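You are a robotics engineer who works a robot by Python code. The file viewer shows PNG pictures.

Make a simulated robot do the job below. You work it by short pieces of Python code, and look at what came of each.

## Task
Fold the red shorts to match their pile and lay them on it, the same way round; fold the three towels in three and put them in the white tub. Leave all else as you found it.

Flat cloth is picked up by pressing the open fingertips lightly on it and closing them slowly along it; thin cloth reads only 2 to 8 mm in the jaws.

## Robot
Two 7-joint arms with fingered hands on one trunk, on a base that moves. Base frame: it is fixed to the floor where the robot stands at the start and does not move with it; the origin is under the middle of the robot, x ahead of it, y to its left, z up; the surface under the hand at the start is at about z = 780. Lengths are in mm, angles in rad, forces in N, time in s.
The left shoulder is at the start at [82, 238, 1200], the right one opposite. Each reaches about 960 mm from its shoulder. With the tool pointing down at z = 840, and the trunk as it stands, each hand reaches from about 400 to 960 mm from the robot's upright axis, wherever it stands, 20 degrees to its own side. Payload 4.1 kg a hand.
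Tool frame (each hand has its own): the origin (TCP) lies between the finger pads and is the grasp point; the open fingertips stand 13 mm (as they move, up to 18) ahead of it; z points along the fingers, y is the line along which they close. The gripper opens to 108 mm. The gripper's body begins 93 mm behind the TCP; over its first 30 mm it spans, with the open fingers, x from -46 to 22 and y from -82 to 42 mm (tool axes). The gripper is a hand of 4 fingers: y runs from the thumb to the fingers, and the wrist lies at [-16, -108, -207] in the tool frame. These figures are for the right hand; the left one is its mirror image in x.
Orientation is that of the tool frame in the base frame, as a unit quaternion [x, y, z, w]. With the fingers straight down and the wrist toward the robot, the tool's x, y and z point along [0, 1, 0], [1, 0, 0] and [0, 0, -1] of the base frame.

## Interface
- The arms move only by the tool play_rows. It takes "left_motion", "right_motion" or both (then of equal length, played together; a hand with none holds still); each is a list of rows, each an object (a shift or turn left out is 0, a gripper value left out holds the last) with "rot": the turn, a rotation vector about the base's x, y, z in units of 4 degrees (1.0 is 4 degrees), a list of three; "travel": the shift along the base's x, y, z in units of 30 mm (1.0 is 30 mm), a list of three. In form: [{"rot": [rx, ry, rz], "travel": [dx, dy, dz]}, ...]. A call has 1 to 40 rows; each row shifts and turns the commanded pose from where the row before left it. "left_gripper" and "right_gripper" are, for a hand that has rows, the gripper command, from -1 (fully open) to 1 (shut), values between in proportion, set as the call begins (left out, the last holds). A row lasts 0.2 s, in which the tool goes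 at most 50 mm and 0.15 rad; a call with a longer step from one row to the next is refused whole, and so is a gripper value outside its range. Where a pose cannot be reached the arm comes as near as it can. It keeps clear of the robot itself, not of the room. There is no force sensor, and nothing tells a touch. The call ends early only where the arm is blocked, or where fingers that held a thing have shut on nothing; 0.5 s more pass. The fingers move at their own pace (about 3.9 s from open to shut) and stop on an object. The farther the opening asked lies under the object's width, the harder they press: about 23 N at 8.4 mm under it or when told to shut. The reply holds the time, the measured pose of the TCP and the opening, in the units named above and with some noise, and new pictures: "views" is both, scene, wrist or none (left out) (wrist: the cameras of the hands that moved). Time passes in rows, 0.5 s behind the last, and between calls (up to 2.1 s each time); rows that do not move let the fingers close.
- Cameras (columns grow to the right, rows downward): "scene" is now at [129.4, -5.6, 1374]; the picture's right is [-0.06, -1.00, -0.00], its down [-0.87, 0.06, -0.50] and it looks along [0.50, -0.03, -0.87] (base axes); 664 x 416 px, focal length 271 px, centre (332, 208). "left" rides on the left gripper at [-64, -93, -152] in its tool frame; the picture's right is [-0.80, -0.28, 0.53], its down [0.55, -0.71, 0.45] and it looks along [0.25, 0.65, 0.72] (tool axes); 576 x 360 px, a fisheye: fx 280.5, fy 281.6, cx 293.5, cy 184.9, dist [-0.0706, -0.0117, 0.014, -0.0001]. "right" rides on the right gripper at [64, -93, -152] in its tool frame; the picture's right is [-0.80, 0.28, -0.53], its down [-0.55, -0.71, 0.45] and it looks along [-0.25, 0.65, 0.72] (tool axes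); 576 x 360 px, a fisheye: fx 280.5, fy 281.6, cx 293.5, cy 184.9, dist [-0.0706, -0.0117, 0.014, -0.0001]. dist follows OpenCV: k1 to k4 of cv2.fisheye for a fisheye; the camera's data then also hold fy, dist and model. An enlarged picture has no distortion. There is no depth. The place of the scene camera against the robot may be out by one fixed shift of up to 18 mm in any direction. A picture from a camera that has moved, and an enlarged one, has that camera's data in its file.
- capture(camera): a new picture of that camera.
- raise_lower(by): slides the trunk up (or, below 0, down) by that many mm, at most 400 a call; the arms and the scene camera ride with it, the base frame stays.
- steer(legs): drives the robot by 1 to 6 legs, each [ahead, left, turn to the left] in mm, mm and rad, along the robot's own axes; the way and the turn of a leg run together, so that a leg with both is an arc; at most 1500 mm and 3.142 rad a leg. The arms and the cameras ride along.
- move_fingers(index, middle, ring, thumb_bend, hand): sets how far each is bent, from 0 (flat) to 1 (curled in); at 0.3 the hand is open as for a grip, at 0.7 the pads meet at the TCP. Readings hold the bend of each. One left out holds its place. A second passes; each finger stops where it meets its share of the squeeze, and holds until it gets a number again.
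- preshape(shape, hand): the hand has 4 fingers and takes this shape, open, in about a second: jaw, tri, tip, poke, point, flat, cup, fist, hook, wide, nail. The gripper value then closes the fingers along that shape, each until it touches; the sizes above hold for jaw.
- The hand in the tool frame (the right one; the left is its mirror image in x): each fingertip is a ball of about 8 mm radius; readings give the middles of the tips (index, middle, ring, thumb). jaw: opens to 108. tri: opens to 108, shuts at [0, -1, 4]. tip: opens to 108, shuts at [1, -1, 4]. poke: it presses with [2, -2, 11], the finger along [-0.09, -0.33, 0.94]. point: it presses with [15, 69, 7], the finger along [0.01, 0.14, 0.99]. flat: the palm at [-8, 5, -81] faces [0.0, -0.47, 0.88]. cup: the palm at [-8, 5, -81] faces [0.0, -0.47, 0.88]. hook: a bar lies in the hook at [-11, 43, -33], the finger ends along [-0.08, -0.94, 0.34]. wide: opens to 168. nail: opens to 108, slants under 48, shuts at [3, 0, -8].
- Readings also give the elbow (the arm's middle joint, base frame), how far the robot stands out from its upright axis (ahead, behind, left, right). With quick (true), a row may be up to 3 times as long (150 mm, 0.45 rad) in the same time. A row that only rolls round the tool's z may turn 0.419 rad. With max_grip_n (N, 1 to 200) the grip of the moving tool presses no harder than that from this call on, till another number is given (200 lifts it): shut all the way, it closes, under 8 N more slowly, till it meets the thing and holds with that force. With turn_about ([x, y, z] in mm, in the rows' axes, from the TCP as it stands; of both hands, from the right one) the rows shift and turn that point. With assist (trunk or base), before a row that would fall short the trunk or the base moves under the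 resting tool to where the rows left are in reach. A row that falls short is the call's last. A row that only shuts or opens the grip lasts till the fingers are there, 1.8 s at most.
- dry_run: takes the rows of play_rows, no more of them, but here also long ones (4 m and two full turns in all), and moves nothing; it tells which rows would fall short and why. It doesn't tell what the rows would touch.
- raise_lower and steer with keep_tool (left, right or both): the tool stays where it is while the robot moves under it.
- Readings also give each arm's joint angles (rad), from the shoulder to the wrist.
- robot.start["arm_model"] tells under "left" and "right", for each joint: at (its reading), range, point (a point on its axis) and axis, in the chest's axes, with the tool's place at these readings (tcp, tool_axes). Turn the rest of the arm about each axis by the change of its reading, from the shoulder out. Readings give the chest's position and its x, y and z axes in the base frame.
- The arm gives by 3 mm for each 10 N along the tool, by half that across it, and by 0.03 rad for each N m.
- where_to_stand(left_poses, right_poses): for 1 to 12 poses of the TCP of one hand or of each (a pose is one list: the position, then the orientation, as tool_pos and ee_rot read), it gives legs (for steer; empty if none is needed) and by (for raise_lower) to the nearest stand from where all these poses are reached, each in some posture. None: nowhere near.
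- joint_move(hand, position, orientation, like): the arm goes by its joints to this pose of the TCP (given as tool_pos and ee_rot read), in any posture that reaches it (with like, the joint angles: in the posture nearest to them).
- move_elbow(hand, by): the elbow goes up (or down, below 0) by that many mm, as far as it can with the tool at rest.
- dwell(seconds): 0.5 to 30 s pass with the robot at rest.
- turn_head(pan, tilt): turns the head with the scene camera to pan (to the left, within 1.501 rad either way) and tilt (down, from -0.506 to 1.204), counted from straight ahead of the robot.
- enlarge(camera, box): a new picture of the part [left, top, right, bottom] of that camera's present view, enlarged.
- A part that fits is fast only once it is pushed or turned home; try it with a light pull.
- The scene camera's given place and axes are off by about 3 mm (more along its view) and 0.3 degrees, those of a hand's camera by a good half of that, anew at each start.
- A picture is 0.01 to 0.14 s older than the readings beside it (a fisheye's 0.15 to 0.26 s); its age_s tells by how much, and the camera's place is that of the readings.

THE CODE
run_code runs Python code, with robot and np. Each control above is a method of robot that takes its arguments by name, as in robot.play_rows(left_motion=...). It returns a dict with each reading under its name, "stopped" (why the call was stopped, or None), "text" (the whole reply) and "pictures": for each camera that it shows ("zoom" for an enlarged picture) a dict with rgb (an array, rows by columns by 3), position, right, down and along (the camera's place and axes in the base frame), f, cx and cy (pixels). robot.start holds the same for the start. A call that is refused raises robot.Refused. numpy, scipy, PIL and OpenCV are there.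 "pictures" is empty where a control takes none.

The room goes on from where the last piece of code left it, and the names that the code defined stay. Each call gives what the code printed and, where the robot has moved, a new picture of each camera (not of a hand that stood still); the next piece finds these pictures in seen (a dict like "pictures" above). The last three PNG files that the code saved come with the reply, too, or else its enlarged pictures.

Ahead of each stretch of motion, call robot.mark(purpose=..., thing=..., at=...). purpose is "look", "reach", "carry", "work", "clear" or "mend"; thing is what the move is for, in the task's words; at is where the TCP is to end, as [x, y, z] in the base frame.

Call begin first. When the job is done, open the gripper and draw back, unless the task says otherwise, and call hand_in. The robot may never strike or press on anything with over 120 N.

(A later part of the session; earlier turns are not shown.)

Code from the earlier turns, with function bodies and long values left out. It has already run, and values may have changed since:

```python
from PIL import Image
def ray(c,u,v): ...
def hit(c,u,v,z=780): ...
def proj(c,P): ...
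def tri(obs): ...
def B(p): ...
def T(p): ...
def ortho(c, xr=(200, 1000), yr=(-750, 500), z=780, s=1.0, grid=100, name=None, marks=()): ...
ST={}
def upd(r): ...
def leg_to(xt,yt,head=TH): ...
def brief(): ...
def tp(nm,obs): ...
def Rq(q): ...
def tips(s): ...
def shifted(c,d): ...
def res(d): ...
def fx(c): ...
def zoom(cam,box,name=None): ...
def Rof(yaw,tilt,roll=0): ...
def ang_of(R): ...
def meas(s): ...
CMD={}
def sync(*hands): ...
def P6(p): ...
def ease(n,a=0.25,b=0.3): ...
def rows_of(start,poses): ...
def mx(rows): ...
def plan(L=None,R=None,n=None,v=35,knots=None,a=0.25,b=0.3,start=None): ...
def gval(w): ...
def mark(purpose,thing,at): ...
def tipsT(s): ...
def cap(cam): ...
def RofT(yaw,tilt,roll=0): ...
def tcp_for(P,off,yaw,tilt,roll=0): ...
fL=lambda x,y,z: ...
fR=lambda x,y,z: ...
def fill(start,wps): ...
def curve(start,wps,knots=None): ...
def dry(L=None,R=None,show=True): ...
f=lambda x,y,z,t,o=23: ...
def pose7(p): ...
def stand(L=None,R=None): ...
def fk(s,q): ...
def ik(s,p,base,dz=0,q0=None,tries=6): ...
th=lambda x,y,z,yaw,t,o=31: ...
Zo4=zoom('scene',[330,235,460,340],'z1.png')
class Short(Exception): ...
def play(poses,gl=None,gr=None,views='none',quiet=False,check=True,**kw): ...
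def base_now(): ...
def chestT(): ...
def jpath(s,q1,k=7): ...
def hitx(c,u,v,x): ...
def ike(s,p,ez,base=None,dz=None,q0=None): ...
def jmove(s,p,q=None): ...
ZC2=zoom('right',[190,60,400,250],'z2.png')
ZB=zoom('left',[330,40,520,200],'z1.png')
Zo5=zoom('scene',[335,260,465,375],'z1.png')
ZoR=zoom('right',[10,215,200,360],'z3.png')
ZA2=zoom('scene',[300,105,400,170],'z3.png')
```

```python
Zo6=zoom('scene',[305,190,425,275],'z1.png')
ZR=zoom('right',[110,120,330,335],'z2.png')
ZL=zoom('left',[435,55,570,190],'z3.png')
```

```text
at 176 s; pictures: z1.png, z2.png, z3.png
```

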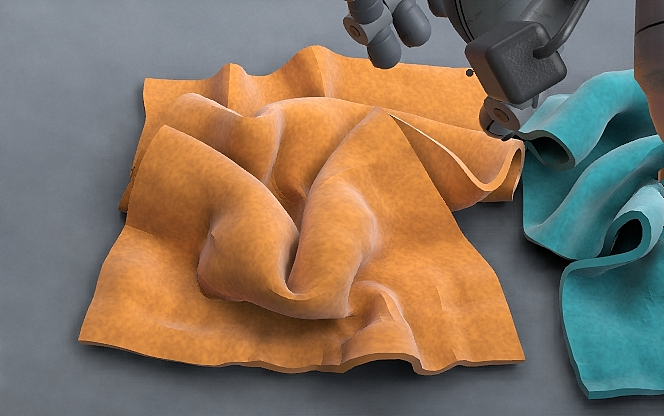

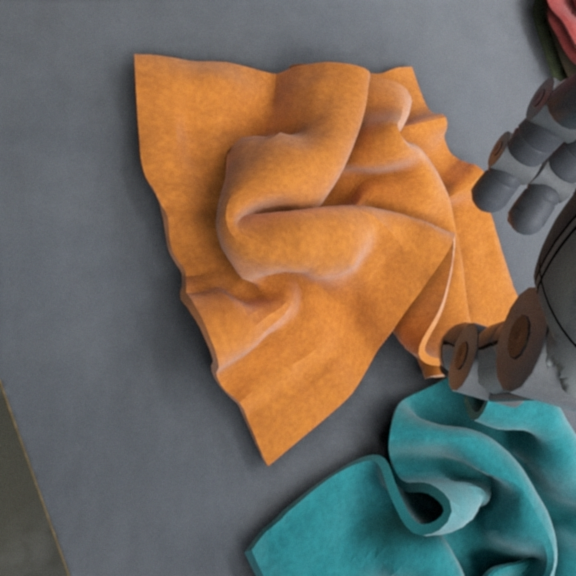

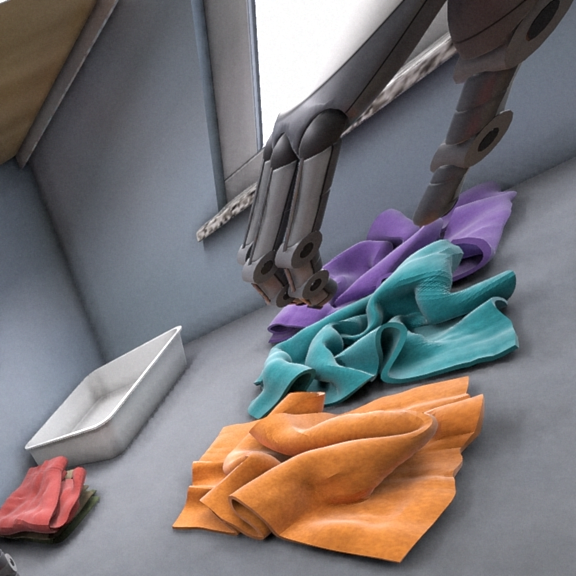

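```python
nl=tp('near-left',[(Zo6,79,339),(ZR,135,54),(ZL,401,560),(Zo5,123,342)])
nr=tp('near-right',[(Zo6,525,360),(ZR,268,463),(ZL,468,376),(Zo5,535,367)])
fl=tp('far-left',[(Zo6,144,78),(ZR,412,66),(ZL,173,526),(Zo5,165,54)])
f1=tp('left fold1',[(Zo6,163,125),(ZR,368,68),(ZL,231,495),(Zo5,194,123)])
f2=tp('right fold1',[(Zo6,383,108),(ZR,455,236),(Zo5,386,103)])
f3=tp('right fold2',[(Zo6,487,190),(ZR,422,358),(Zo5,488,191)])
f4=tp('right fold3',[(Zo6,523,143),(Zo5,514,134),(ZoR,393,362)])
fr=tp('far-right',[(Zo5,470,44),(ZoR,487,242),(Zo4,480,56)])
pts=[(79,339),(130,352),(200,363),(260,361),(300,368),(340,364),(355,354),(395,354),(418,359),(425,370),(450,362),(525,360)]
print([T(hit(Zo6,*p,788)).round().tolist() for p in pts])
```

```text
near-left [345.5  36.2 789. ] [1.8 1.5 3.2 2.1]
near-right [ 334.4 -183.9  788.1] [1.8 1.5 3.6 1.9]
far-left [512.5   5.5 787.2] [1.  2.1 3.6 2. ]
left fold1 [452.5  -5.4 823.6] [1.2 2.6 4.  3.2]
right fold1 [ 466.1 -121.4  823. ] [2.1 2.3 1.2]
right fold2 [ 420.5 -174.3  811.4] [0.3 0.4 0.2]
right fold3 [ 452.2 -197.8  810.6] [0.8 1.3 0.7]
far-right [ 518.  -192.4  793.1] [0.7 0.9 0.4]
[[347.0, 35.0, 788.0], [340.0, 9.0, 788.0], [334.0, -25.0, 788.0], [335.0, -55.0, 788.0], [332.0, -74.0, 788.0], [334.0, -94.0, 788.0], [339.0, -102.0, 788.0], [339.0, -121.0, 788.0], [337.0, -132.0, 788.0], [331.0, -135.0, 788.0], [335.0, -148.0, 788.0], [336.0, -185.0, 788.0]]
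at 176 s; pictures: none, as the robot has not moved
```

```python
GL=np.r_[356,10,792.5,-3,6,0]; GR=np.r_[351,-160,792.5,0,6,0]
for ez in (950,1050,1150):
    e,q,el,w=ike('left',GL+[0,0,50,0,0,0],ez,q0=[0.6,0.5,-0.9,2.2,0.3,-1.7,1.2]); print(ez,round(e,1),q,el.round(),w.round())
e,q,el,w=ike('left',GL+[0,0,50,0,0,0],1000,q0=[0.6,0.5,-0.9,2.2,0.3,-1.7,1.2]); qL=q
jpath('left',qL,9)
dry(R=[GR+[0,0,50,0,0,0],GR,(470,-170,1050,0,20),(570,-120,1230,0,30),(440,-120,950,0,25),(330,-120,880,0,0),(420,-120,815,0,-45)],
    L=[GL+[0,0,50,0,0,0],GL,(470,20,1050,0,20),(570,70,1230,0,30),(440,70,950,0,25),(330,70,880,0,0),(420,70,815,0,-45)])
```

```text
950 0.0 [ 0.75  0.49 -1.4   2.3   0.05 -1.86  1.59] [244. 359. 950.] [ 228.   33. 1037.]
1050 0.0 [ 1.06  0.57 -1.68  2.34  0.22 -1.77  1.96] [ 312.  361. 1050.] [ 228.   33. 1037.]
1150 0.0 [ 1.37  0.56 -1.96  2.36  0.34 -1.64  2.28] [ 353.  328. 1150.] [ 228.   33. 1037.]
  tcp [491. 233. 935.] elbow [ 250.  440. 1407.] wrist [ 370.  337. 1106.]
  tcp [407. 159. 882.] elbow [ 281.  429. 1368.] wrist [ 380.  295. 1070.]
  tcp [323. 129. 842.] elbow [ 305.  420. 1323.] wrist [ 380.  246. 1037.]
  tcp [266. 124. 811.] elbow [ 323.  410. 1273.] wrist [ 367.  193. 1011.]
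  tcp [244. 119. 785.] elbow [ 332.  402. 1219.] wrist [345. 141. 995.]
  tcp [252.  99. 767.] elbow [ 333.  393. 1163.] wrist [316.  96. 992.]
  tcp [279.  62. 766.] elbow [ 324.  385. 1107.] wrist [ 285.   62. 1000.]
  tcp [317.  24. 792.] elbow [ 307.  375. 1052.] wrist [ 255.   41. 1017.]
  tcp [356.  10. 843.] elbow [ 281.  365. 1000.] wrist [ 228.   33. 1037.]
left hand would fall short: row 1, 2, 3, 4, 5, 6, 7 (row 1: joint 3, 5 at its end (1 is at the shoulder); short by 241.0 mm and 0.524 rad; another posture of the arm reaches the last pose; with assist the robot looks for a place from which the rows are in reach)
at 176 s; pictures: scene
```

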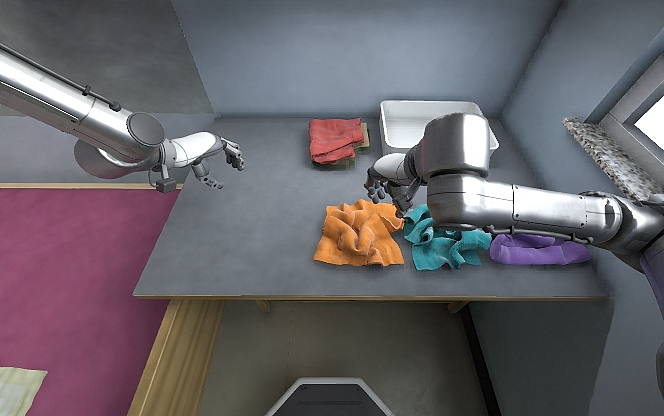

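```python
mark('reach','the near corners of the orange towel',GL)
pre=np.r_[385,55,925,-3,6,0]
e,q,el,w=ike('left',pre,1010,q0=qL)
r=jmove('left',pre,q); brief()
r=play(plan(L=[GL+[6,8,70,0,0,0],GL+[0,0,32,0,0,0]],R=[GR+[10,5,75,10,-3,-2],GR+[0,0,32,0,0,0]],v=30,b=0.5),gl=34,gr=34); brief()
cl=cap('left'); cr=cap('right')
a=ortho(cl,xr=(290,440),yr=(-60,90),z=787,s=4,grid=20,marks=tipsT('left'))
b=ortho(cr,xr=(290,440),yr=(-230,-80),z=787,s=4,grid=20,marks=tipsT('right'))
Image.fromarray(np.hstack([a,b])).save('o1.png')
```

```text
left stopped None err [ 0.1 -0.1 -0.5  0.1  0.   0.1]
t 179.7 stopped None base(T) [-111.   -2.] head 0.002 chest z 1195.3
left T [385.1  54.9 924.5] w 44.8 elbow [264. 394. 998.] q [0.838, 0.609, -1.199, 2.45, 0.262, -1.925, 1.525]
right T [ 392.9 -127.   940.4] w 44.0 elbow [ 234. -486. 1058.] q [0.822, 0.904, -0.953, 2.489, 0.728, -1.578, 0.876]
left n 8 t 182.4 cmd [356.   10.  824.5  -3.    6.    0. ] err [-0.7  0.   0.   0.1  0.   0.1] w 33.2 tips [[-7.4, 24.1, 4.3], [9.4, 25.1, 4.1], [2.2, -25.1, 3.3]]
right n 8 t 182.4 cmd [ 351.  -160.   824.5   -0.     6.     0. ] err [-0.3  0.3  0.5  0.1 -0.3 -0.1] w 34.0 tips [[7.5, 24.7, 5.1], [-9.6, 24.6, 4.2], [-1.5, -25.3, 2.9]]
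t 182.4 stopped None base(T) [-111.   -2.] head 0.002 chest z 1195.2
left T [355.3  10.  824.5] w 33.2 elbow [235. 363. 945.] q [0.731, 0.492, -1.424, 2.269, 0.014, -1.822, 1.599]
right T [ 350.7 -159.7  825. ] w 34.0 elbow [  55. -430.  874.] q [0.18, 0.592, -0.869, 2.419, -0.134, -1.655, 1.033]
at 182 s; pictures: scene, right, left, o1.png
```

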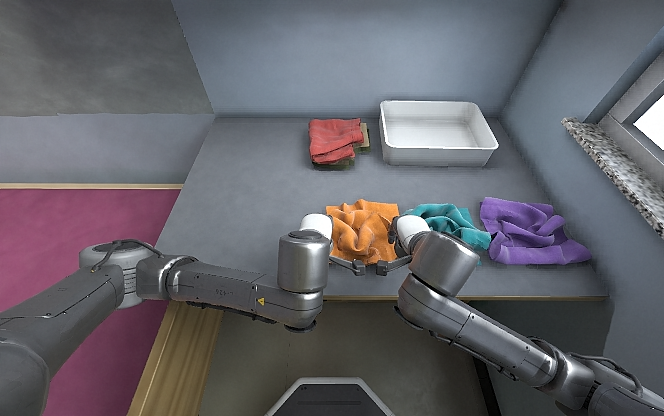

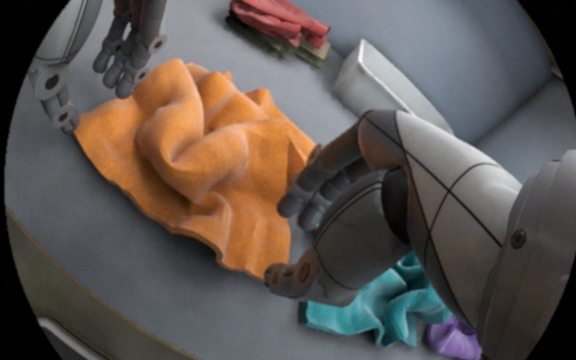

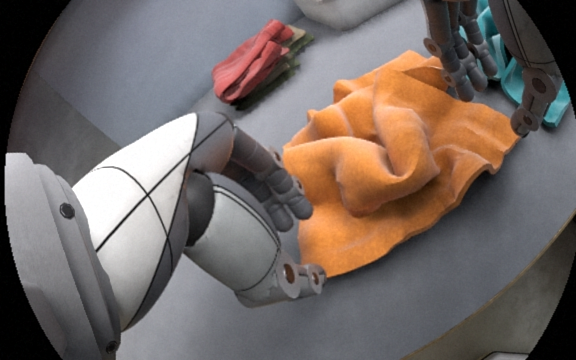

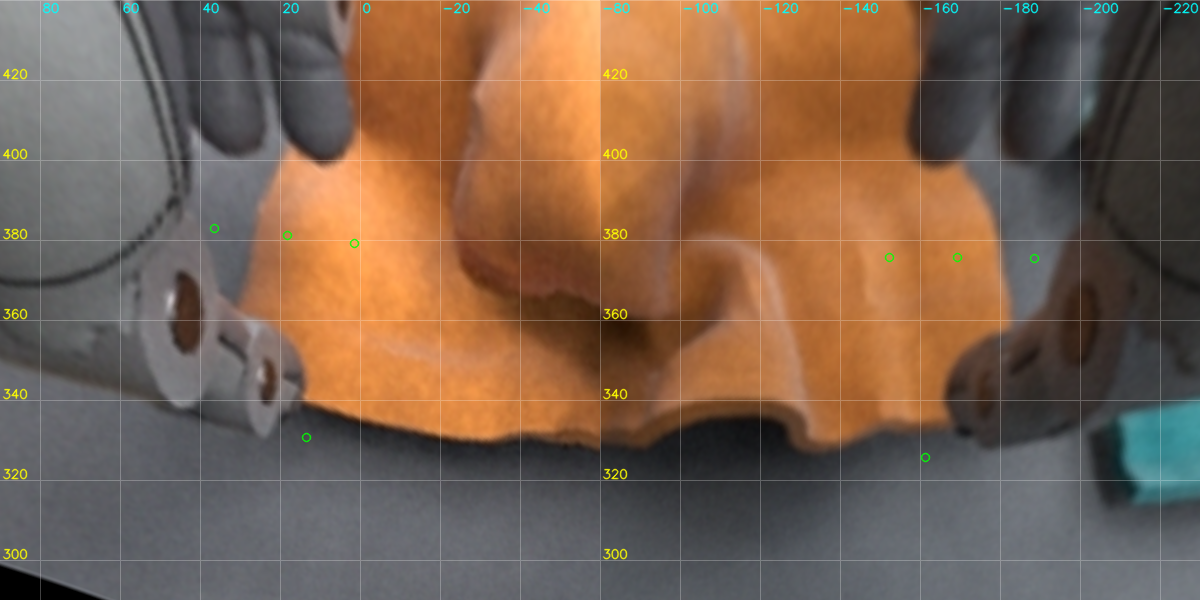

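```python
GL=np.r_[354,8,792.5,-3,6,0]; GR=np.r_[350,-161,792.5,0,6,0]
r=play(plan(L=[GL],R=[GR],n=4,a=0.1,b=0.7))
mark('work','spread the orange towel',(570,-20,1230))
r=play(plan(L=[GL+[0,0,0.5,0,0,0]],R=[GR+[0,0,0.5,0,0,0]],n=8),gl=0,gr=0)
a=zoom('left',[240,170,380,320]); b=zoom('right',[210,170,350,320])
Image.fromarray(np.hstack([a['rgb'],b['rgb']])).save('z1.png')
r=play(plan(L=[(375,15,860,-2,8,0)],R=[(372,-163,860,0,8,0)],v=18,b=0.15))
a=zoom('left',[240,170,420,350]); b=zoom('right',[170,170,350,350])
Image.fromarray(np.hstack([a['rgb'],b['rgb']])).save('z2.png')
```

```text
left n 4 t 183.7 cmd [354.    8.  792.5  -3.    6.    0. ] err [-0.8  0.4  3.   0.  -0.2  0.1] w 34.4 tips [[-7.4, 24.1, 4.3], [9.4, 25.1, 4.1], [2.0, -23.2, 3.7]]
right n 4 t 183.7 cmd [ 350.  -161.   792.5    0.     6.     0. ] err [-0.9  0.6  3.3  0.3 -0.3 -0.1] w 34.4 tips [[7.5, 24.7, 5.1], [-9.6, 24.6, 4.2], [-1.5, -25.3, 2.9]]
left n 8 t 187.4 cmd [354.   8. 793.  -3.   6.   0.] err [-0.8 -0.   2.8  0.1  0.1  0.1] w 0.0 tips [[-10.0, 0.1, 3.6], [6.5, 4.4, 4.6], [0.1, -13.1, 4.1]]
right n 8 t 187.4 cmd [ 350. -161.  793.    0.    6.    0.] err [-0.6  1.4  3.6  0.1  0.2  0. ] w 0.0 tips [[10.4, 2.6, 5.2], [-9.2, 5.0, 4.7], [1.0, -10.5, 3.7]]
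left n 5 t 188.9 cmd [375.  15. 860.  -2.   8.   0.] err [-0.9  0.3  0.1 -0.1 -0.   0.1] w 0.0 tips [[-10.0, 0.1, 3.6], [7.1, 4.5, 5.8], [0.1, -13.1, 4.1]]
right n 5 t 188.9 cmd [ 372. -163.  860.    0.    8.    0.] err [-0.5  0.4  0.7  0.1 -0.3  0.1] w 0.0 tips [[10.2, 3.5, 3.7], [-9.3, 4.1, 4.7], [1.1, -9.0, 4.3]]
at 189 s; pictures: scene, right, left, z1.png, z2.png
```

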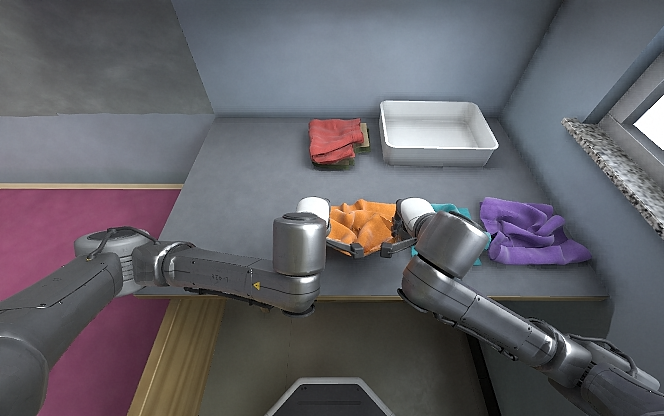

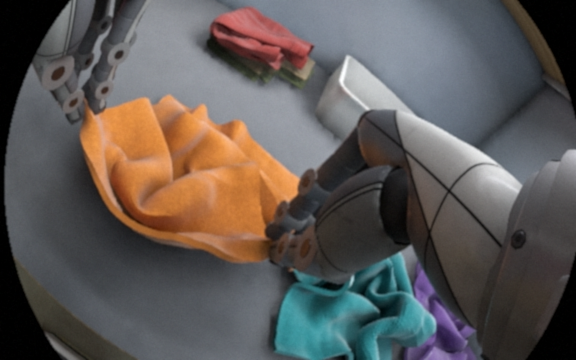

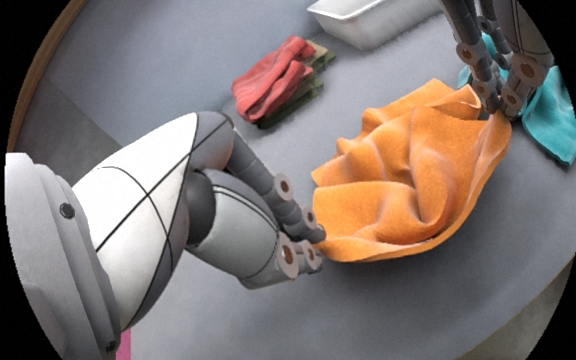

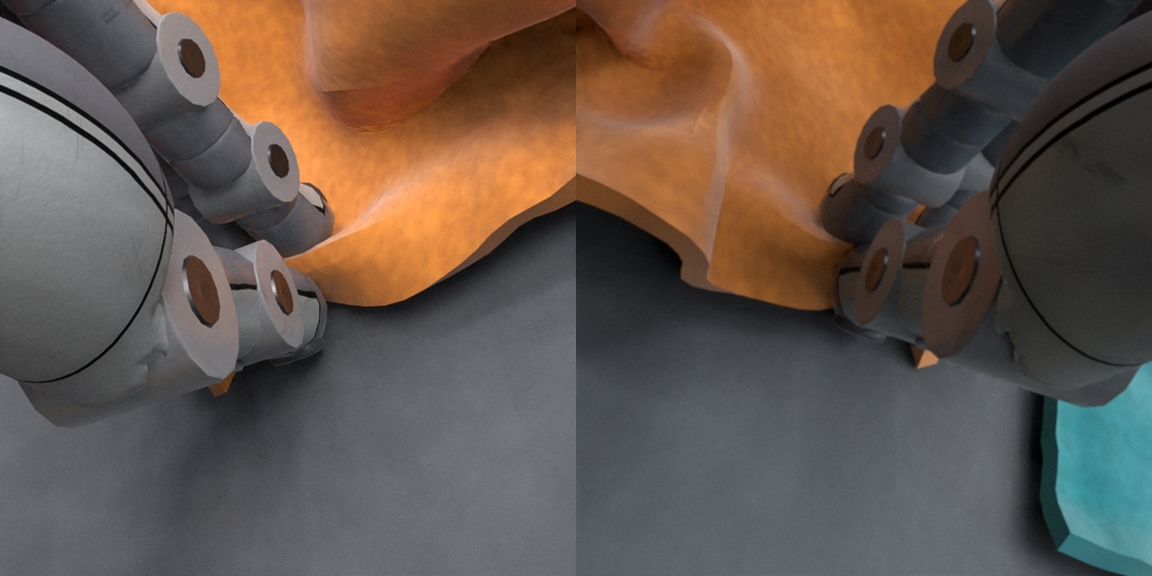

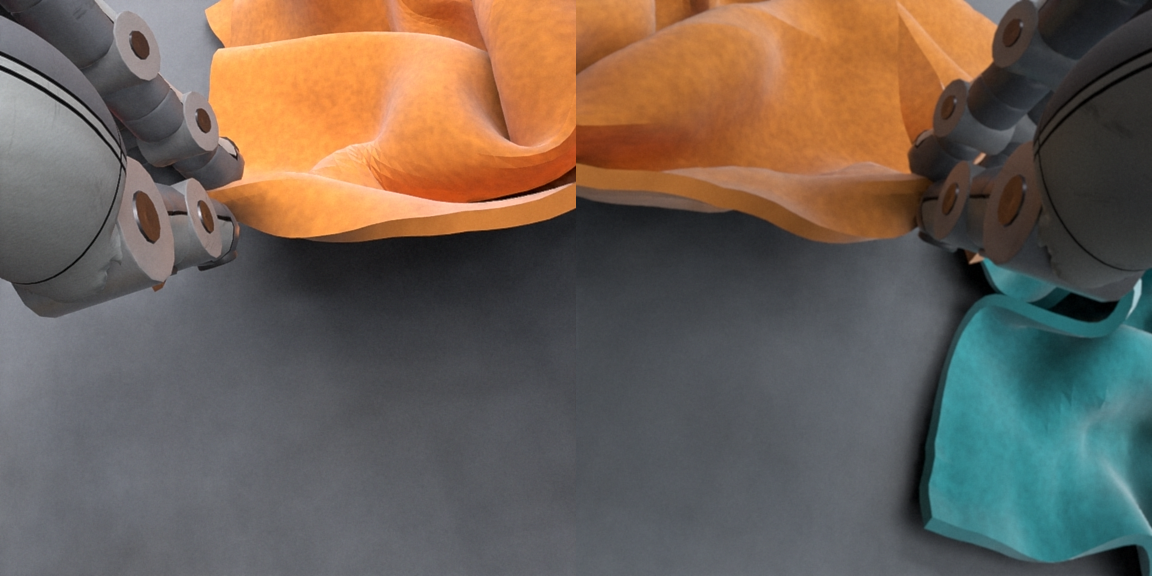

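```python
r=play(plan(L=[(430,25,990,0,15,0),(490,50,1130,0,24,0),(540,72,1235,0,30,0)],R=[(430,-157,990,0,15,0),(490,-134,1130,0,24,0),(540,-113,1235,0,30,0)],v=36,a=0.1,b=0.35)); brief()
ZA=zoom('scene',[230,20,450,260],'z1.png')
```

```text
left n 15 t 193.1 cmd [ 540.   72. 1235.    0.   30.    0.] err [-0.1  0.4 -0.1 -0.3 -0.2  0.2] w 0.0 tips [[-10.0, 0.1, 3.6], [7.3, 4.6, 6.1], [0.1, -13.1, 4.1]]
right n 15 t 193.1 cmd [ 540. -113. 1235.    0.   30.    0.] err [-0.3  0.9 -0.2 -0.1 -0.  -0. ] w 0.0 tips [[8.9, 1.9, 3.9], [-8.6, 4.8, 5.1], [1.1, -9.0, 4.3]]
t 193.1 stopped None base(T) [-111.   -2.] head 0.002 chest z 1196.1
left T [ 539.9   72.4 1234.9] w 0.0 elbow [ 340.  373. 1176.] q [1.302, 0.679, -0.796, 2.208, 0.45, -1.885, 1.265]
right T [ 539.7 -112.1 1234.8] w 0.0 elbow [ 336. -335. 1094.] q [1.122, 0.504, -0.511, 2.211, 0.26, -1.984, 0.925]
at 193 s; pictures: scene, right, left, z1.png
```

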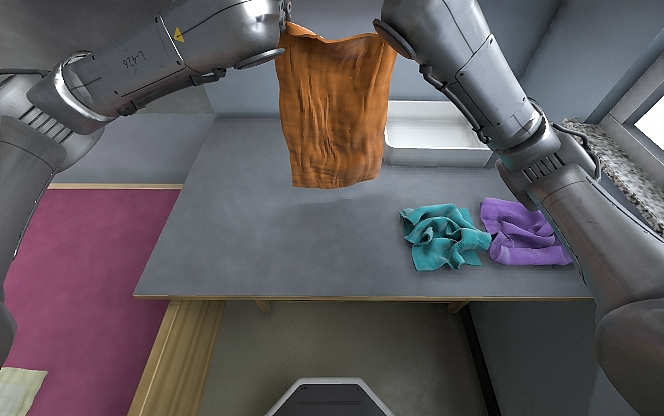

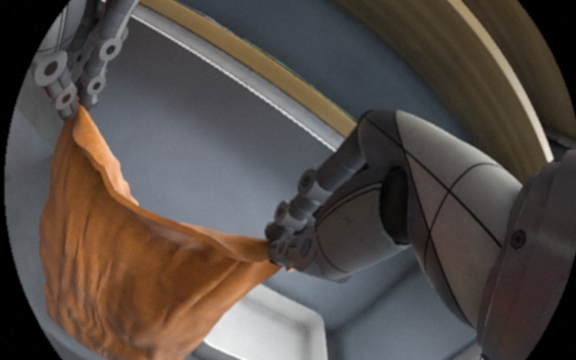

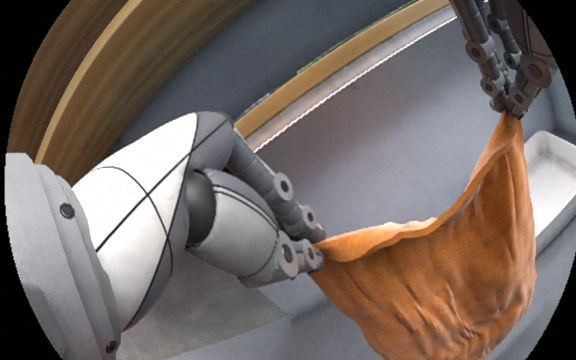

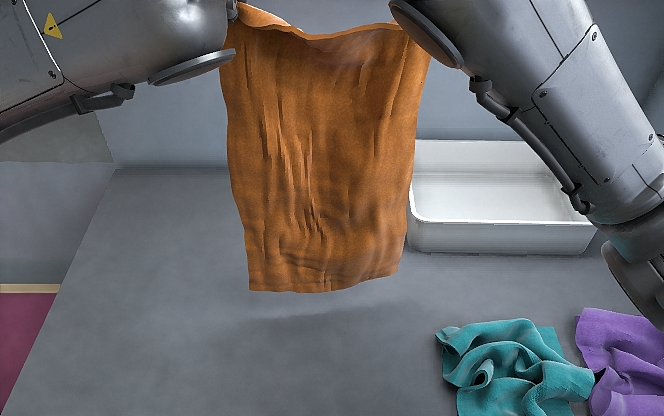

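```python
ZR=zoom('right',[20,150,260,360],'z2.png')
ZL=zoom('left',[340,130,570,360],'z3.png')
for x in (520,540,560): print(x,[hitx(ZA,*p,x).round().tolist() for p in [(250,290),(325,291),(397,272),(228,150),(415,150),(312,38)]])
```

```text
520 [[520.0, 93.0, 859.0], [520.0, -21.0, 857.0], [520.0, -125.0, 898.0], [520.0, 91.0, 1091.0], [520.0, -119.0, 1091.0], [520.0, -5.0, 1206.0]]
540 [[540.0, 97.0, 837.0], [540.0, -21.0, 835.0], [540.0, -129.0, 877.0], [540.0, 95.0, 1079.0], [540.0, -124.0, 1079.0], [540.0, -4.0, 1198.0]]
560 [[560.0, 101.0, 815.0], [560.0, -22.0, 813.0], [560.0, -134.0, 857.0], [560.0, 99.0, 1067.0], [560.0, -128.0, 1067.0], [560.0, -4.0, 1191.0]]
at 194 s; pictures: z2.png, z3.png
```

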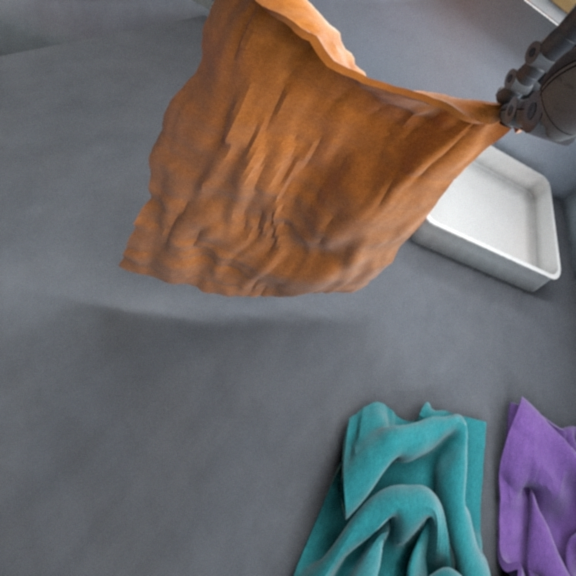

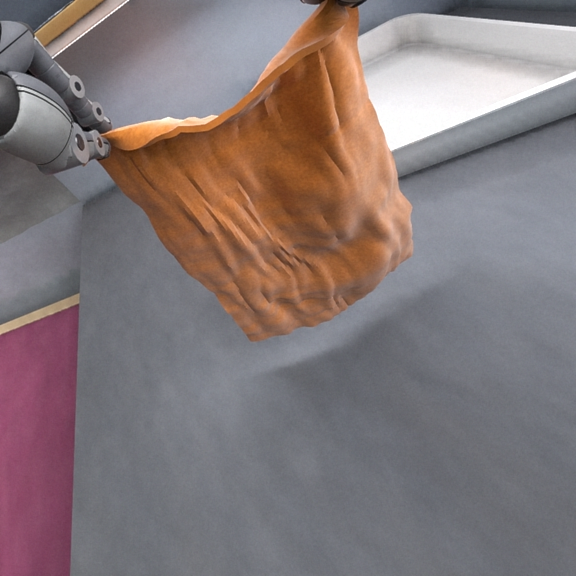

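```python
bl=tp('bottom-left',[(ZA,250,290),(ZR,120,265),(ZL,250,340)])
br=tp('bottom-right',[(ZA,397,272),(ZR,356,291),(ZL,412,255)])
bm=tp('bottom-mid',[(ZA,325,291),(ZR,240,296),(ZL,335,315)])
tm=tp('top-mid',[(ZA,312,38),(ZR,368,80),(ZL,215,125)])
print(np.linalg.norm(bl-bm)+np.linalg.norm(br-bm))
```

```text
bottom-left [538.5  97.6 838.8] [1.  0.7 0.4]
bottom-right [ 566.7 -129.5  848.3] [6.4 1.3 6.1]
bottom-mid [540.9 -14.9 833.9] [6.4 1.9 4.5]
top-mid [ 522.3  -10.2 1201.1] [6.5 7.4 4.5]
231.0017673774397
at 194 s; pictures: none, as the robot has not moved
```

```python
def both(wps,yc,sp,knots=None,**kw):
    # wps: (x,z,tilt[,spacing[,yc]])
    L=[];R=[]
    for w in wps:
        s=w[3] if len(w)>3 else sp; c=w[4] if len(w)>4 else yc
        L.append((w[0],c+s/2,w[1],0,w[2],0)); R.append((w[0],c-s/2,w[1],0,w[2],0))
    return plan(L=L,R=R,knots=knots,**kw)
mark('work','lay the orange towel flat',(305,-20,925))
p=both([(578,1198,30,192),(577,1178,30),(548,1160,28),(500,1118,22),(400,1018,6),(306,924,-14)],-20,195,v=26,a=0.15,b=0.2)
r=play(p); brief()
ZA=zoom('scene',[250,150,430,300],'z1.png')
ZR=zoom('right',[60,100,300,360],'z2.png')
```

```text
Traceback (most recent call last):
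  File "code90", line 11, in <module>
    r=play(p); brief()
  File "code65", line 11, in play
    if 'every row is in reach' not in d: raise Short(d.split('\n')[0]+' | '+' '.join(l for l in d.split('\n')[1:] if 'fall short' in l))
                                         ^^^^^^^^^^^^^^^^^^^^^^^^^^^^^^^^^^^^^^^^^^^^^^^^^^^^^^^^^^^^^^^^^^^^^^^^^^^^^^^^^^^^^^^^^^^^^^^
Short: left hand would fall short: row 16, 17, 19, 24 (row 16: joint 3, 4 at its end (1 is at the shoulder); short by 11.0 mm and 0.017 rad; another posture of the arm reaches the last pose; with assist the robot looks for a place from which the rows are in reach) | right hand would fall short: row 14, 15, 16, 17, 18, 19, 20, 21, 22, 24 (row 14: joint 4, 6 at its end (1 is at the shoulder); short by 21.0 mm and 0.035 rad; another posture of the arm reaches the last pose; with assist the robot looks for a place from which the rows are in reach)
at 194 s; pictures: scene
```

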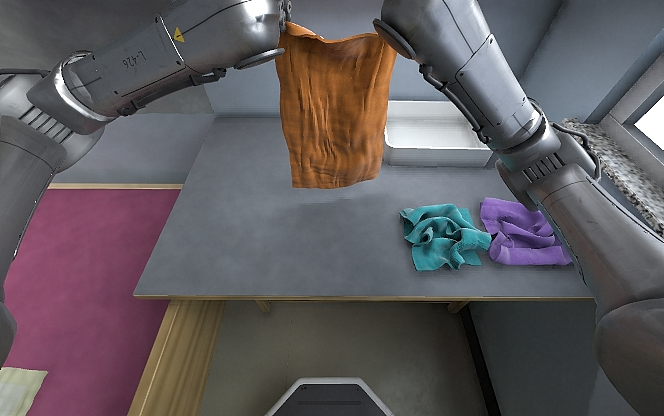

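```python
key=[(578,1198,30),(500,1118,22),(450,1068,14),(400,1018,6),(350,968,-4),(306,924,-14),(392,810,-45),(575,793,0),(330,820,40)]
for bx,dz in ((-111,150),(-111,220),(-170,100),(-170,0),(-210,0)):
    out=[]
    for x,z,t in key:
        e,q=ik('right',(x,-117,z,0,t,0),(bx,-2),dz,q0=ST['right_joint angles'],tries=1); out.append((int(e),round(float(q[3]),2),round(float(q[5]),2)))
    print(bx,dz,out)
```

```text
-111 150 [(0, 2.08, -1.54), (0, 2.23, -1.65), (0, 2.3, -1.72), (0, 2.34, -1.77), (0, 2.35, -1.8), (0, 2.33, -1.83), (0, 1.51, -1.78), (0, 1.3, -1.0), (0, 1.7, -1.33)]
-111 220 [(0, 2.02, -1.4), (0, 2.14, -1.48), (0, 2.18, -1.54), (0, 2.2, -1.57), (0, 2.19, -1.6), (0, 2.16, -1.63), (0, 1.29, -1.59), (0, 1.03, -0.79), (0, 1.44, -1.34)]
-170 100 [(0, 1.91, -1.49), (0, 2.1, -1.63), (0, 2.19, -1.74), (0, 2.25, -1.81), (0, 2.28, -1.88), (0, 2.27, -1.91), (0, 1.39, -1.84), (0, 1.2, -1.01), (0, 1.79, -1.2)]
-170 0 [(0, 1.89, -1.64), (0, 2.13, -1.82), (0, 2.24, -1.96), (0, 2.35, -1.97), (0, 2.42, -1.97), (0, 2.44, -1.97), (0, 1.62, -1.97), (0, 1.44, -1.27), (0, 2.1, -1.39)]
-210 0 [(0, 1.76, -1.51), (0, 2.0, -1.72), (0, 2.11, -1.86), (0, 2.2, -1.97), (0, 2.28, -1.97), (0, 2.31, -1.97), (0, 1.42, -1.97), (0, 1.25, -1.19), (0, 2.02, -1.31)]
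at 194 s; pictures: none, as the robot has not moved
```

```python
r=upd(robot.raise_lower(by=160,keep_tool='both')); brief(); sync()
for s in CMD: CMD[s]=meas(s)
p=both([(578,1198,30,192),(577,1178,30),(548,1160,28),(500,1118,22),(400,1018,6),(306,924,-12)],-20,195,v=26,a=0.15,b=0.2)
r=play(p); brief()
ZA=zoom('scene',[250,170,430,320],'z1.png')
ZR=zoom('right',[60,100,300,360],'z2.png')
```

```text
t 197.3 stopped None base(T) [-111.   -2.] head 0.002 chest z 1355.4
left T [ 539.8   72.3 1234.3] w 0.0 elbow [ 302.  401. 1234.] q [1.03, 0.679, -1.031, 2.231, 0.112, -1.717, 1.37]
right T [ 539.3 -112.3 1234.4] w 0.0 elbow [ 264. -375. 1143.] q [0.787, 0.532, -0.719, 2.244, -0.017, -1.721, 1.014]
left n 23 t 202.5 cmd [306.   77.5 924.    0.  -12.    0. ] err [-0.7 -0.   0.8  0.2  0.2 -0. ] w 0.0 tips [[-9.3, 2.3, 3.8], [7.3, 4.6, 6.1], [-0.1, -12.2, 5.6]]
right n 23 t 202.5 cmd [ 306.  -117.5  924.     0.   -12.     0. ] err [-0.4 -0.3  0.9  0.3 -0.   0.1] w 0.0 tips [[10.4, 3.2, 4.5], [-8.8, 3.6, 5.8], [1.0, -7.5, 4.6]]
t 202.5 stopped None base(T) [-111.   -2.] head 0.002 chest z 1354.9
left T [305.3  77.5 924.8] w 0.0 elbow [ 168.  418. 1080.] q [0.525, 0.613, -1.269, 2.318, 0.23, -1.766, 1.51]
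right T [ 305.6 -117.8  924.9] w 0.0 elbow [  71. -398. 1021.] q [0.222, 0.504, -0.935, 2.328, 0.091, -1.801, 1.101]
at 203 s; pictures: scene, right, left, z1.png, z2.png
```

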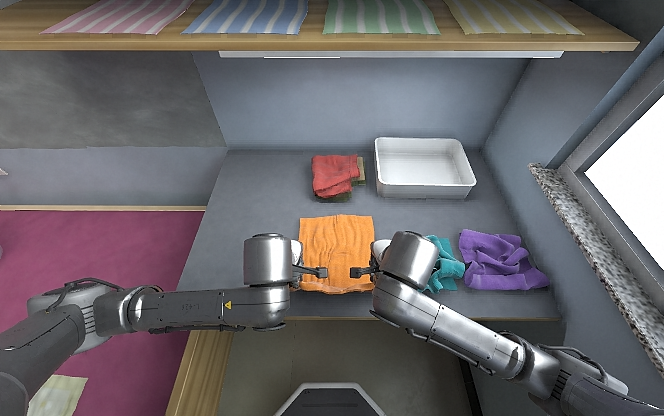

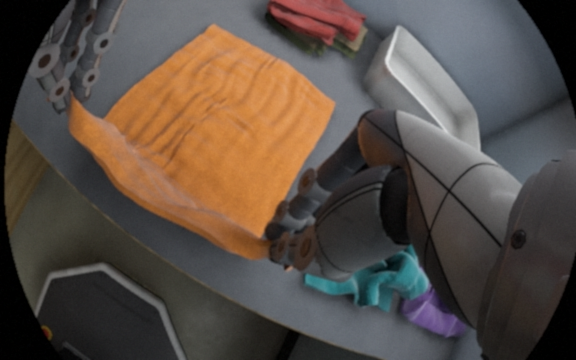

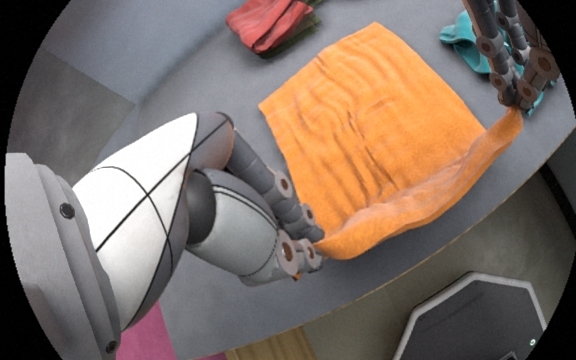

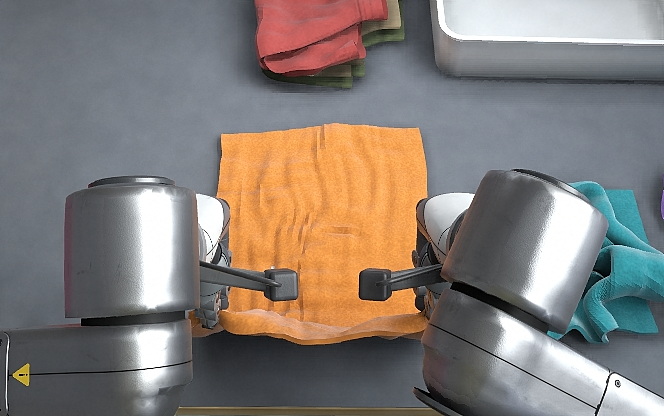

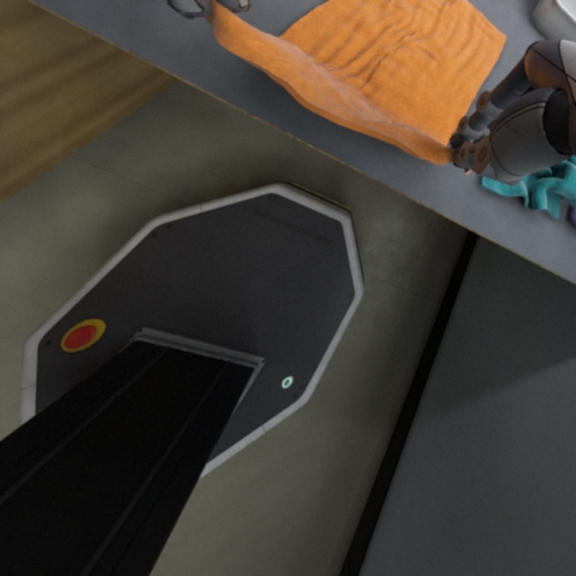

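```python
cl=seen['left']; cr=seen['right']
a=tp('far-left',[(ZA,221,134),(cl,258,106),(cr,212,25)])
b=tp('far-right',[(ZA,420,128),(cl,375,22),(cr,335,102)])
print(np.linalg.norm(a-b))
ortho(ZA,xr=(260,660),yr=(-200,160),z=787,s=2,grid=50,name='o1.png')
```

```text
far-left [580.3  99.7 792.9] [1.6 1.6 2. ]
far-right [ 590.6 -145.   793.9] [1.9 2.8 3.6]
244.9707140409976
at 203 s; pictures: o1.png
```

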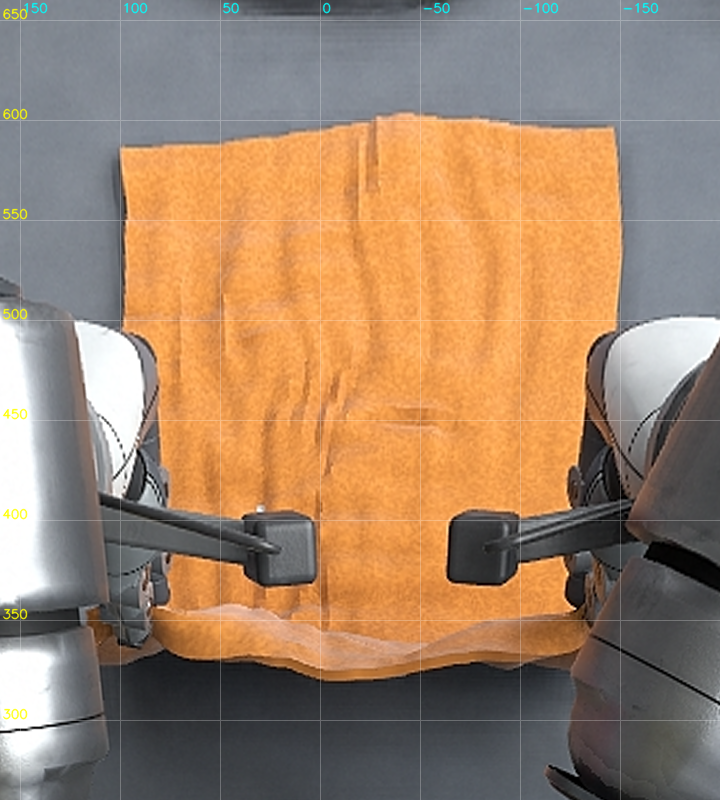

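```python
mark('work','fold the first third of the orange towel',(390,-22,809))
p=both([(332,897,-24),(365,856,-37),(390,810,-46)],-22,196,v=18,a=0.15,b=0.35)
r=play(p); brief()
ZA=zoom('scene',[250,170,430,320],'z1.png')
ZR=zoom('right',[120,120,350,350],'z2.png')
ortho(ZA,xr=(260,660),yr=(-200,160),z=795,s=2,grid=50,name='o1.png')
```

```text
left n 11 t 205.6 cmd [390.  76. 810.   0. -46.   0.] err [-0.2  0.4  0.8  0.1  0.1  0.2] w 0.0 tips [[-8.8, 3.1, 4.2], [5.6, 6.5, 7.1], [-1.1, -9.9, 3.7]]
right n 11 t 205.6 cmd [ 390. -120.  810.    0.  -46.    0.] err [-0.3  0.1  1.1  0.2 -0.1  0.2] w 0.0 tips [[10.4, 3.2, 4.5], [-8.8, 3.6, 5.8], [0.9, -6.9, 2.6]]
t 205.6 stopped None base(T) [-110.   -2.] head 0.002 chest z 1354.8
left T [389.8  76.4 810.8] w 0.0 elbow [ 233.  344. 1094.] q [0.696, 0.429, -1.093, 1.534, 0.946, -1.553, 1.093]
right T [ 389.7 -119.9  811.1] w 0.0 elbow [ 176. -327. 1043.] q [0.494, 0.335, -0.75, 1.534, 0.7, -1.752, 0.846]
at 206 s; pictures: scene, right, left, z1.png, z2.png, o1.png
```

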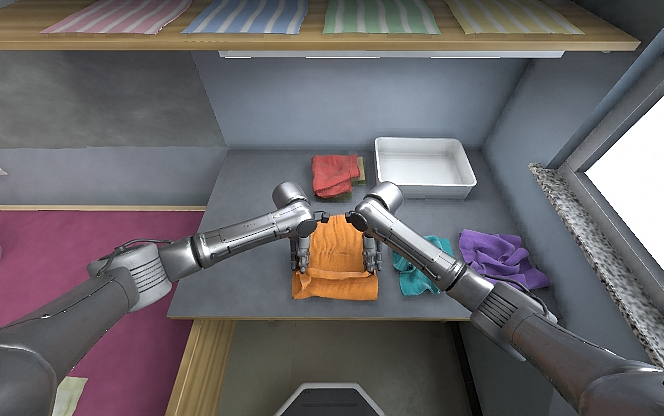

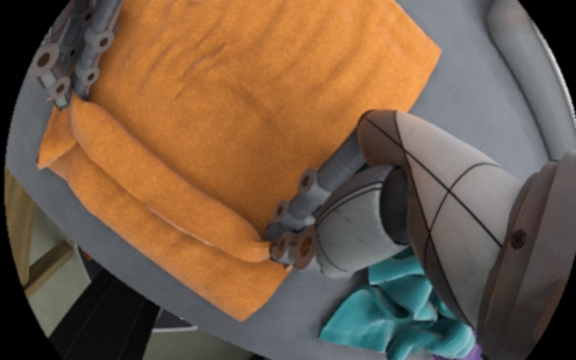

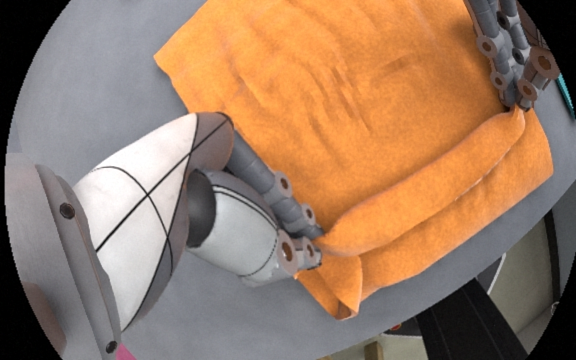

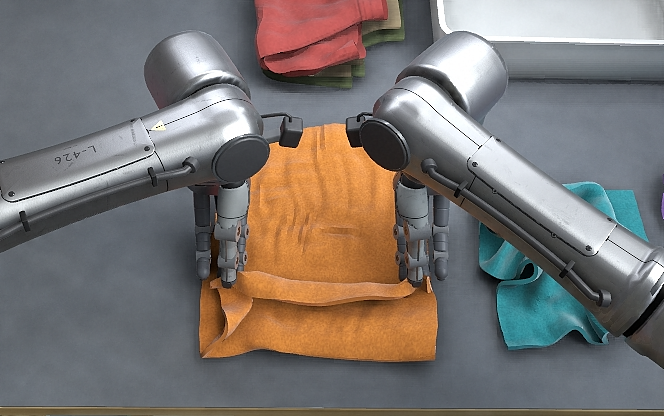

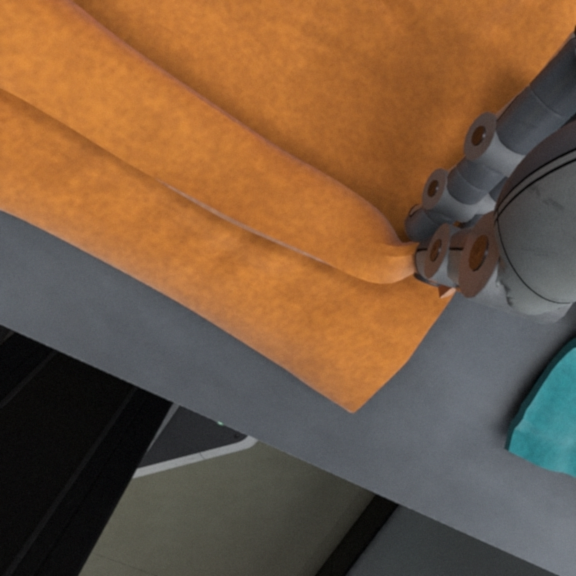

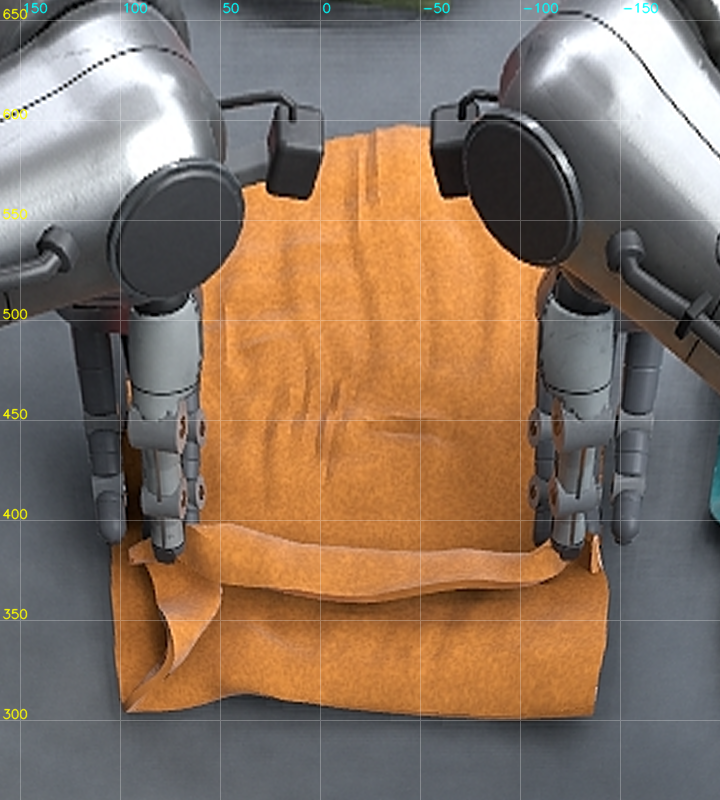

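```python
r=play(plan(L=[(408,80,813,0,-48,0)],R=[(395,-119,811,0,-48,0)],v=10))
ZA=zoom('scene',[275,235,395,315],'z1.png')
ZL=zoom('left',[250,170,430,350],'z2.png')
```

```text
left n 3 t 207.1 cmd [408.  80. 813.   0. -48.   0.] err [-0.4  0.4  0.7  0.4  0.1  0.2] w 0.0 tips [[-8.9, 3.3, 5.7], [6.7, 7.6, 7.3], [-1.1, -9.9, 3.7]]
right n 3 t 207.1 cmd [ 395. -119.  811.    0.  -48.    0.] err [-0.6 -0.1  0.6  0.2  0.   0. ] w 0.0 tips [[10.4, 3.2, 4.5], [-8.8, 3.6, 5.8], [0.9, -6.9, 2.6]]
at 207 s; pictures: scene, right, left, z1.png, z2.png
```

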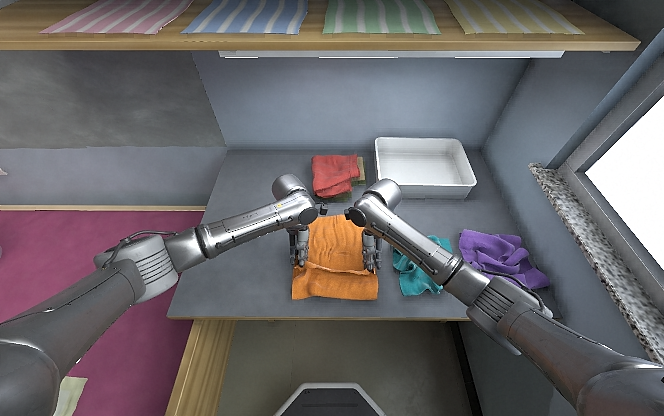

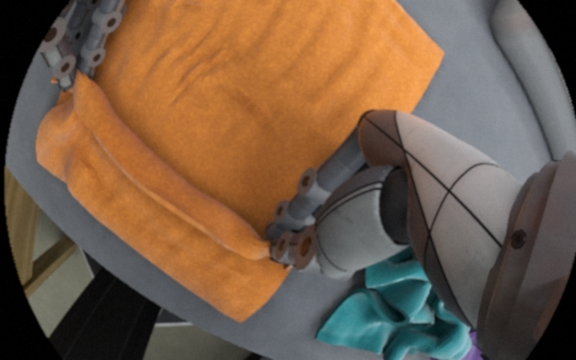

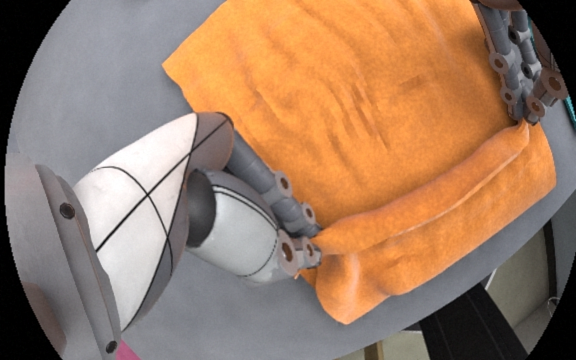

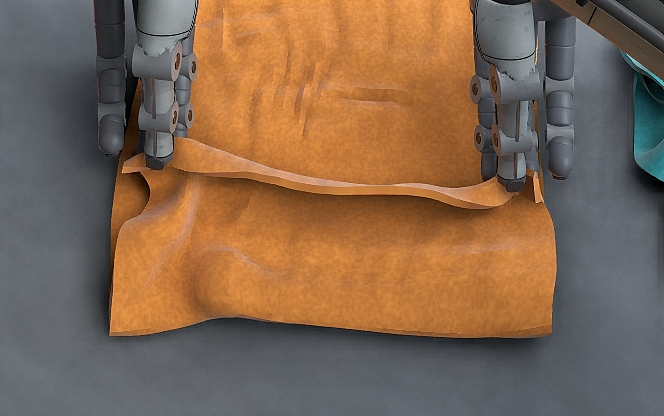

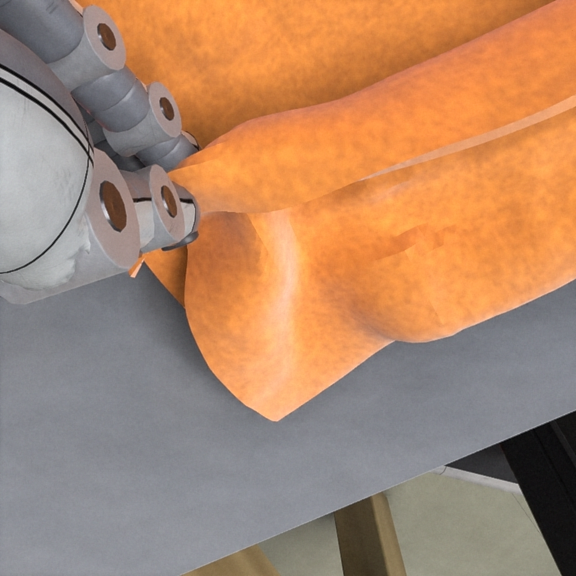

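```python
mark('clear','the first fold of the orange towel',(520,-22,850))
p1=plan(L=[(410,80,821,0,-46,0)],R=[(398,-119,819,0,-46,0)],n=5,a=0.3,b=0)
st={s:p1[s][-1] for s in p1}
p2=plan(L=[(436,80,813,0,-24,0),(465,80,810,0,-10,0),(505,78,838,0,-6,0),(560,76,835,0,-5,0)],R=[(424,-119,811,0,-24,0),(455,-119,808,0,-10,0),(505,-120,838,0,-6,0),(570,-121,835,0,-5,0)],v=22,knots=[0,0.28,0.5,0.75,1],a=0.05,start=st)
r=play({s:np.vstack([p1[s],p2[s]]) for s in p1},gl=26,gr=26); brief()
ZA=zoom('scene',[275,200,395,315],'z1.png')
ortho(ZA,xr=(260,660),yr=(-200,160),z=792,s=2,grid=50,name='o1.png')
```

```text
left n 19 t 211.7 cmd [560.  76. 835.   0.  -5.   0.] err [ 0.   0.4  0.9  0.  -0.1 -0.2] w 26.0 tips [[-8.1, 20.5, 5.4], [10.3, 21.1, 3.5], [0.4, -22.1, 3.4]]
right n 19 t 211.7 cmd [ 570. -121.  835.    0.   -5.    0.] err [-0.7  0.1  1.1  0.4 -0.1  0.2] w 25.6 tips [[8.4, 21.3, 3.7], [-9.7, 20.7, 4.3], [-1.1, -22.0, 3.1]]
t 211.7 stopped None base(T) [-111.   -2.] head 0.002 chest z 1355.5
left T [560.   76.4 835.9] w 26.0 elbow [ 242.  344. 1104.] q [0.733, 0.442, -1.166, 1.447, 0.318, -1.15, 1.25]
right T [ 569.3 -120.9  836.1] w 25.6 elbow [ 196. -331. 1059.] q [0.557, 0.361, -0.819, 1.429, 0.213, -1.183, 0.922]
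at 212 s; pictures: scene, right, left, z1.png, o1.png
```

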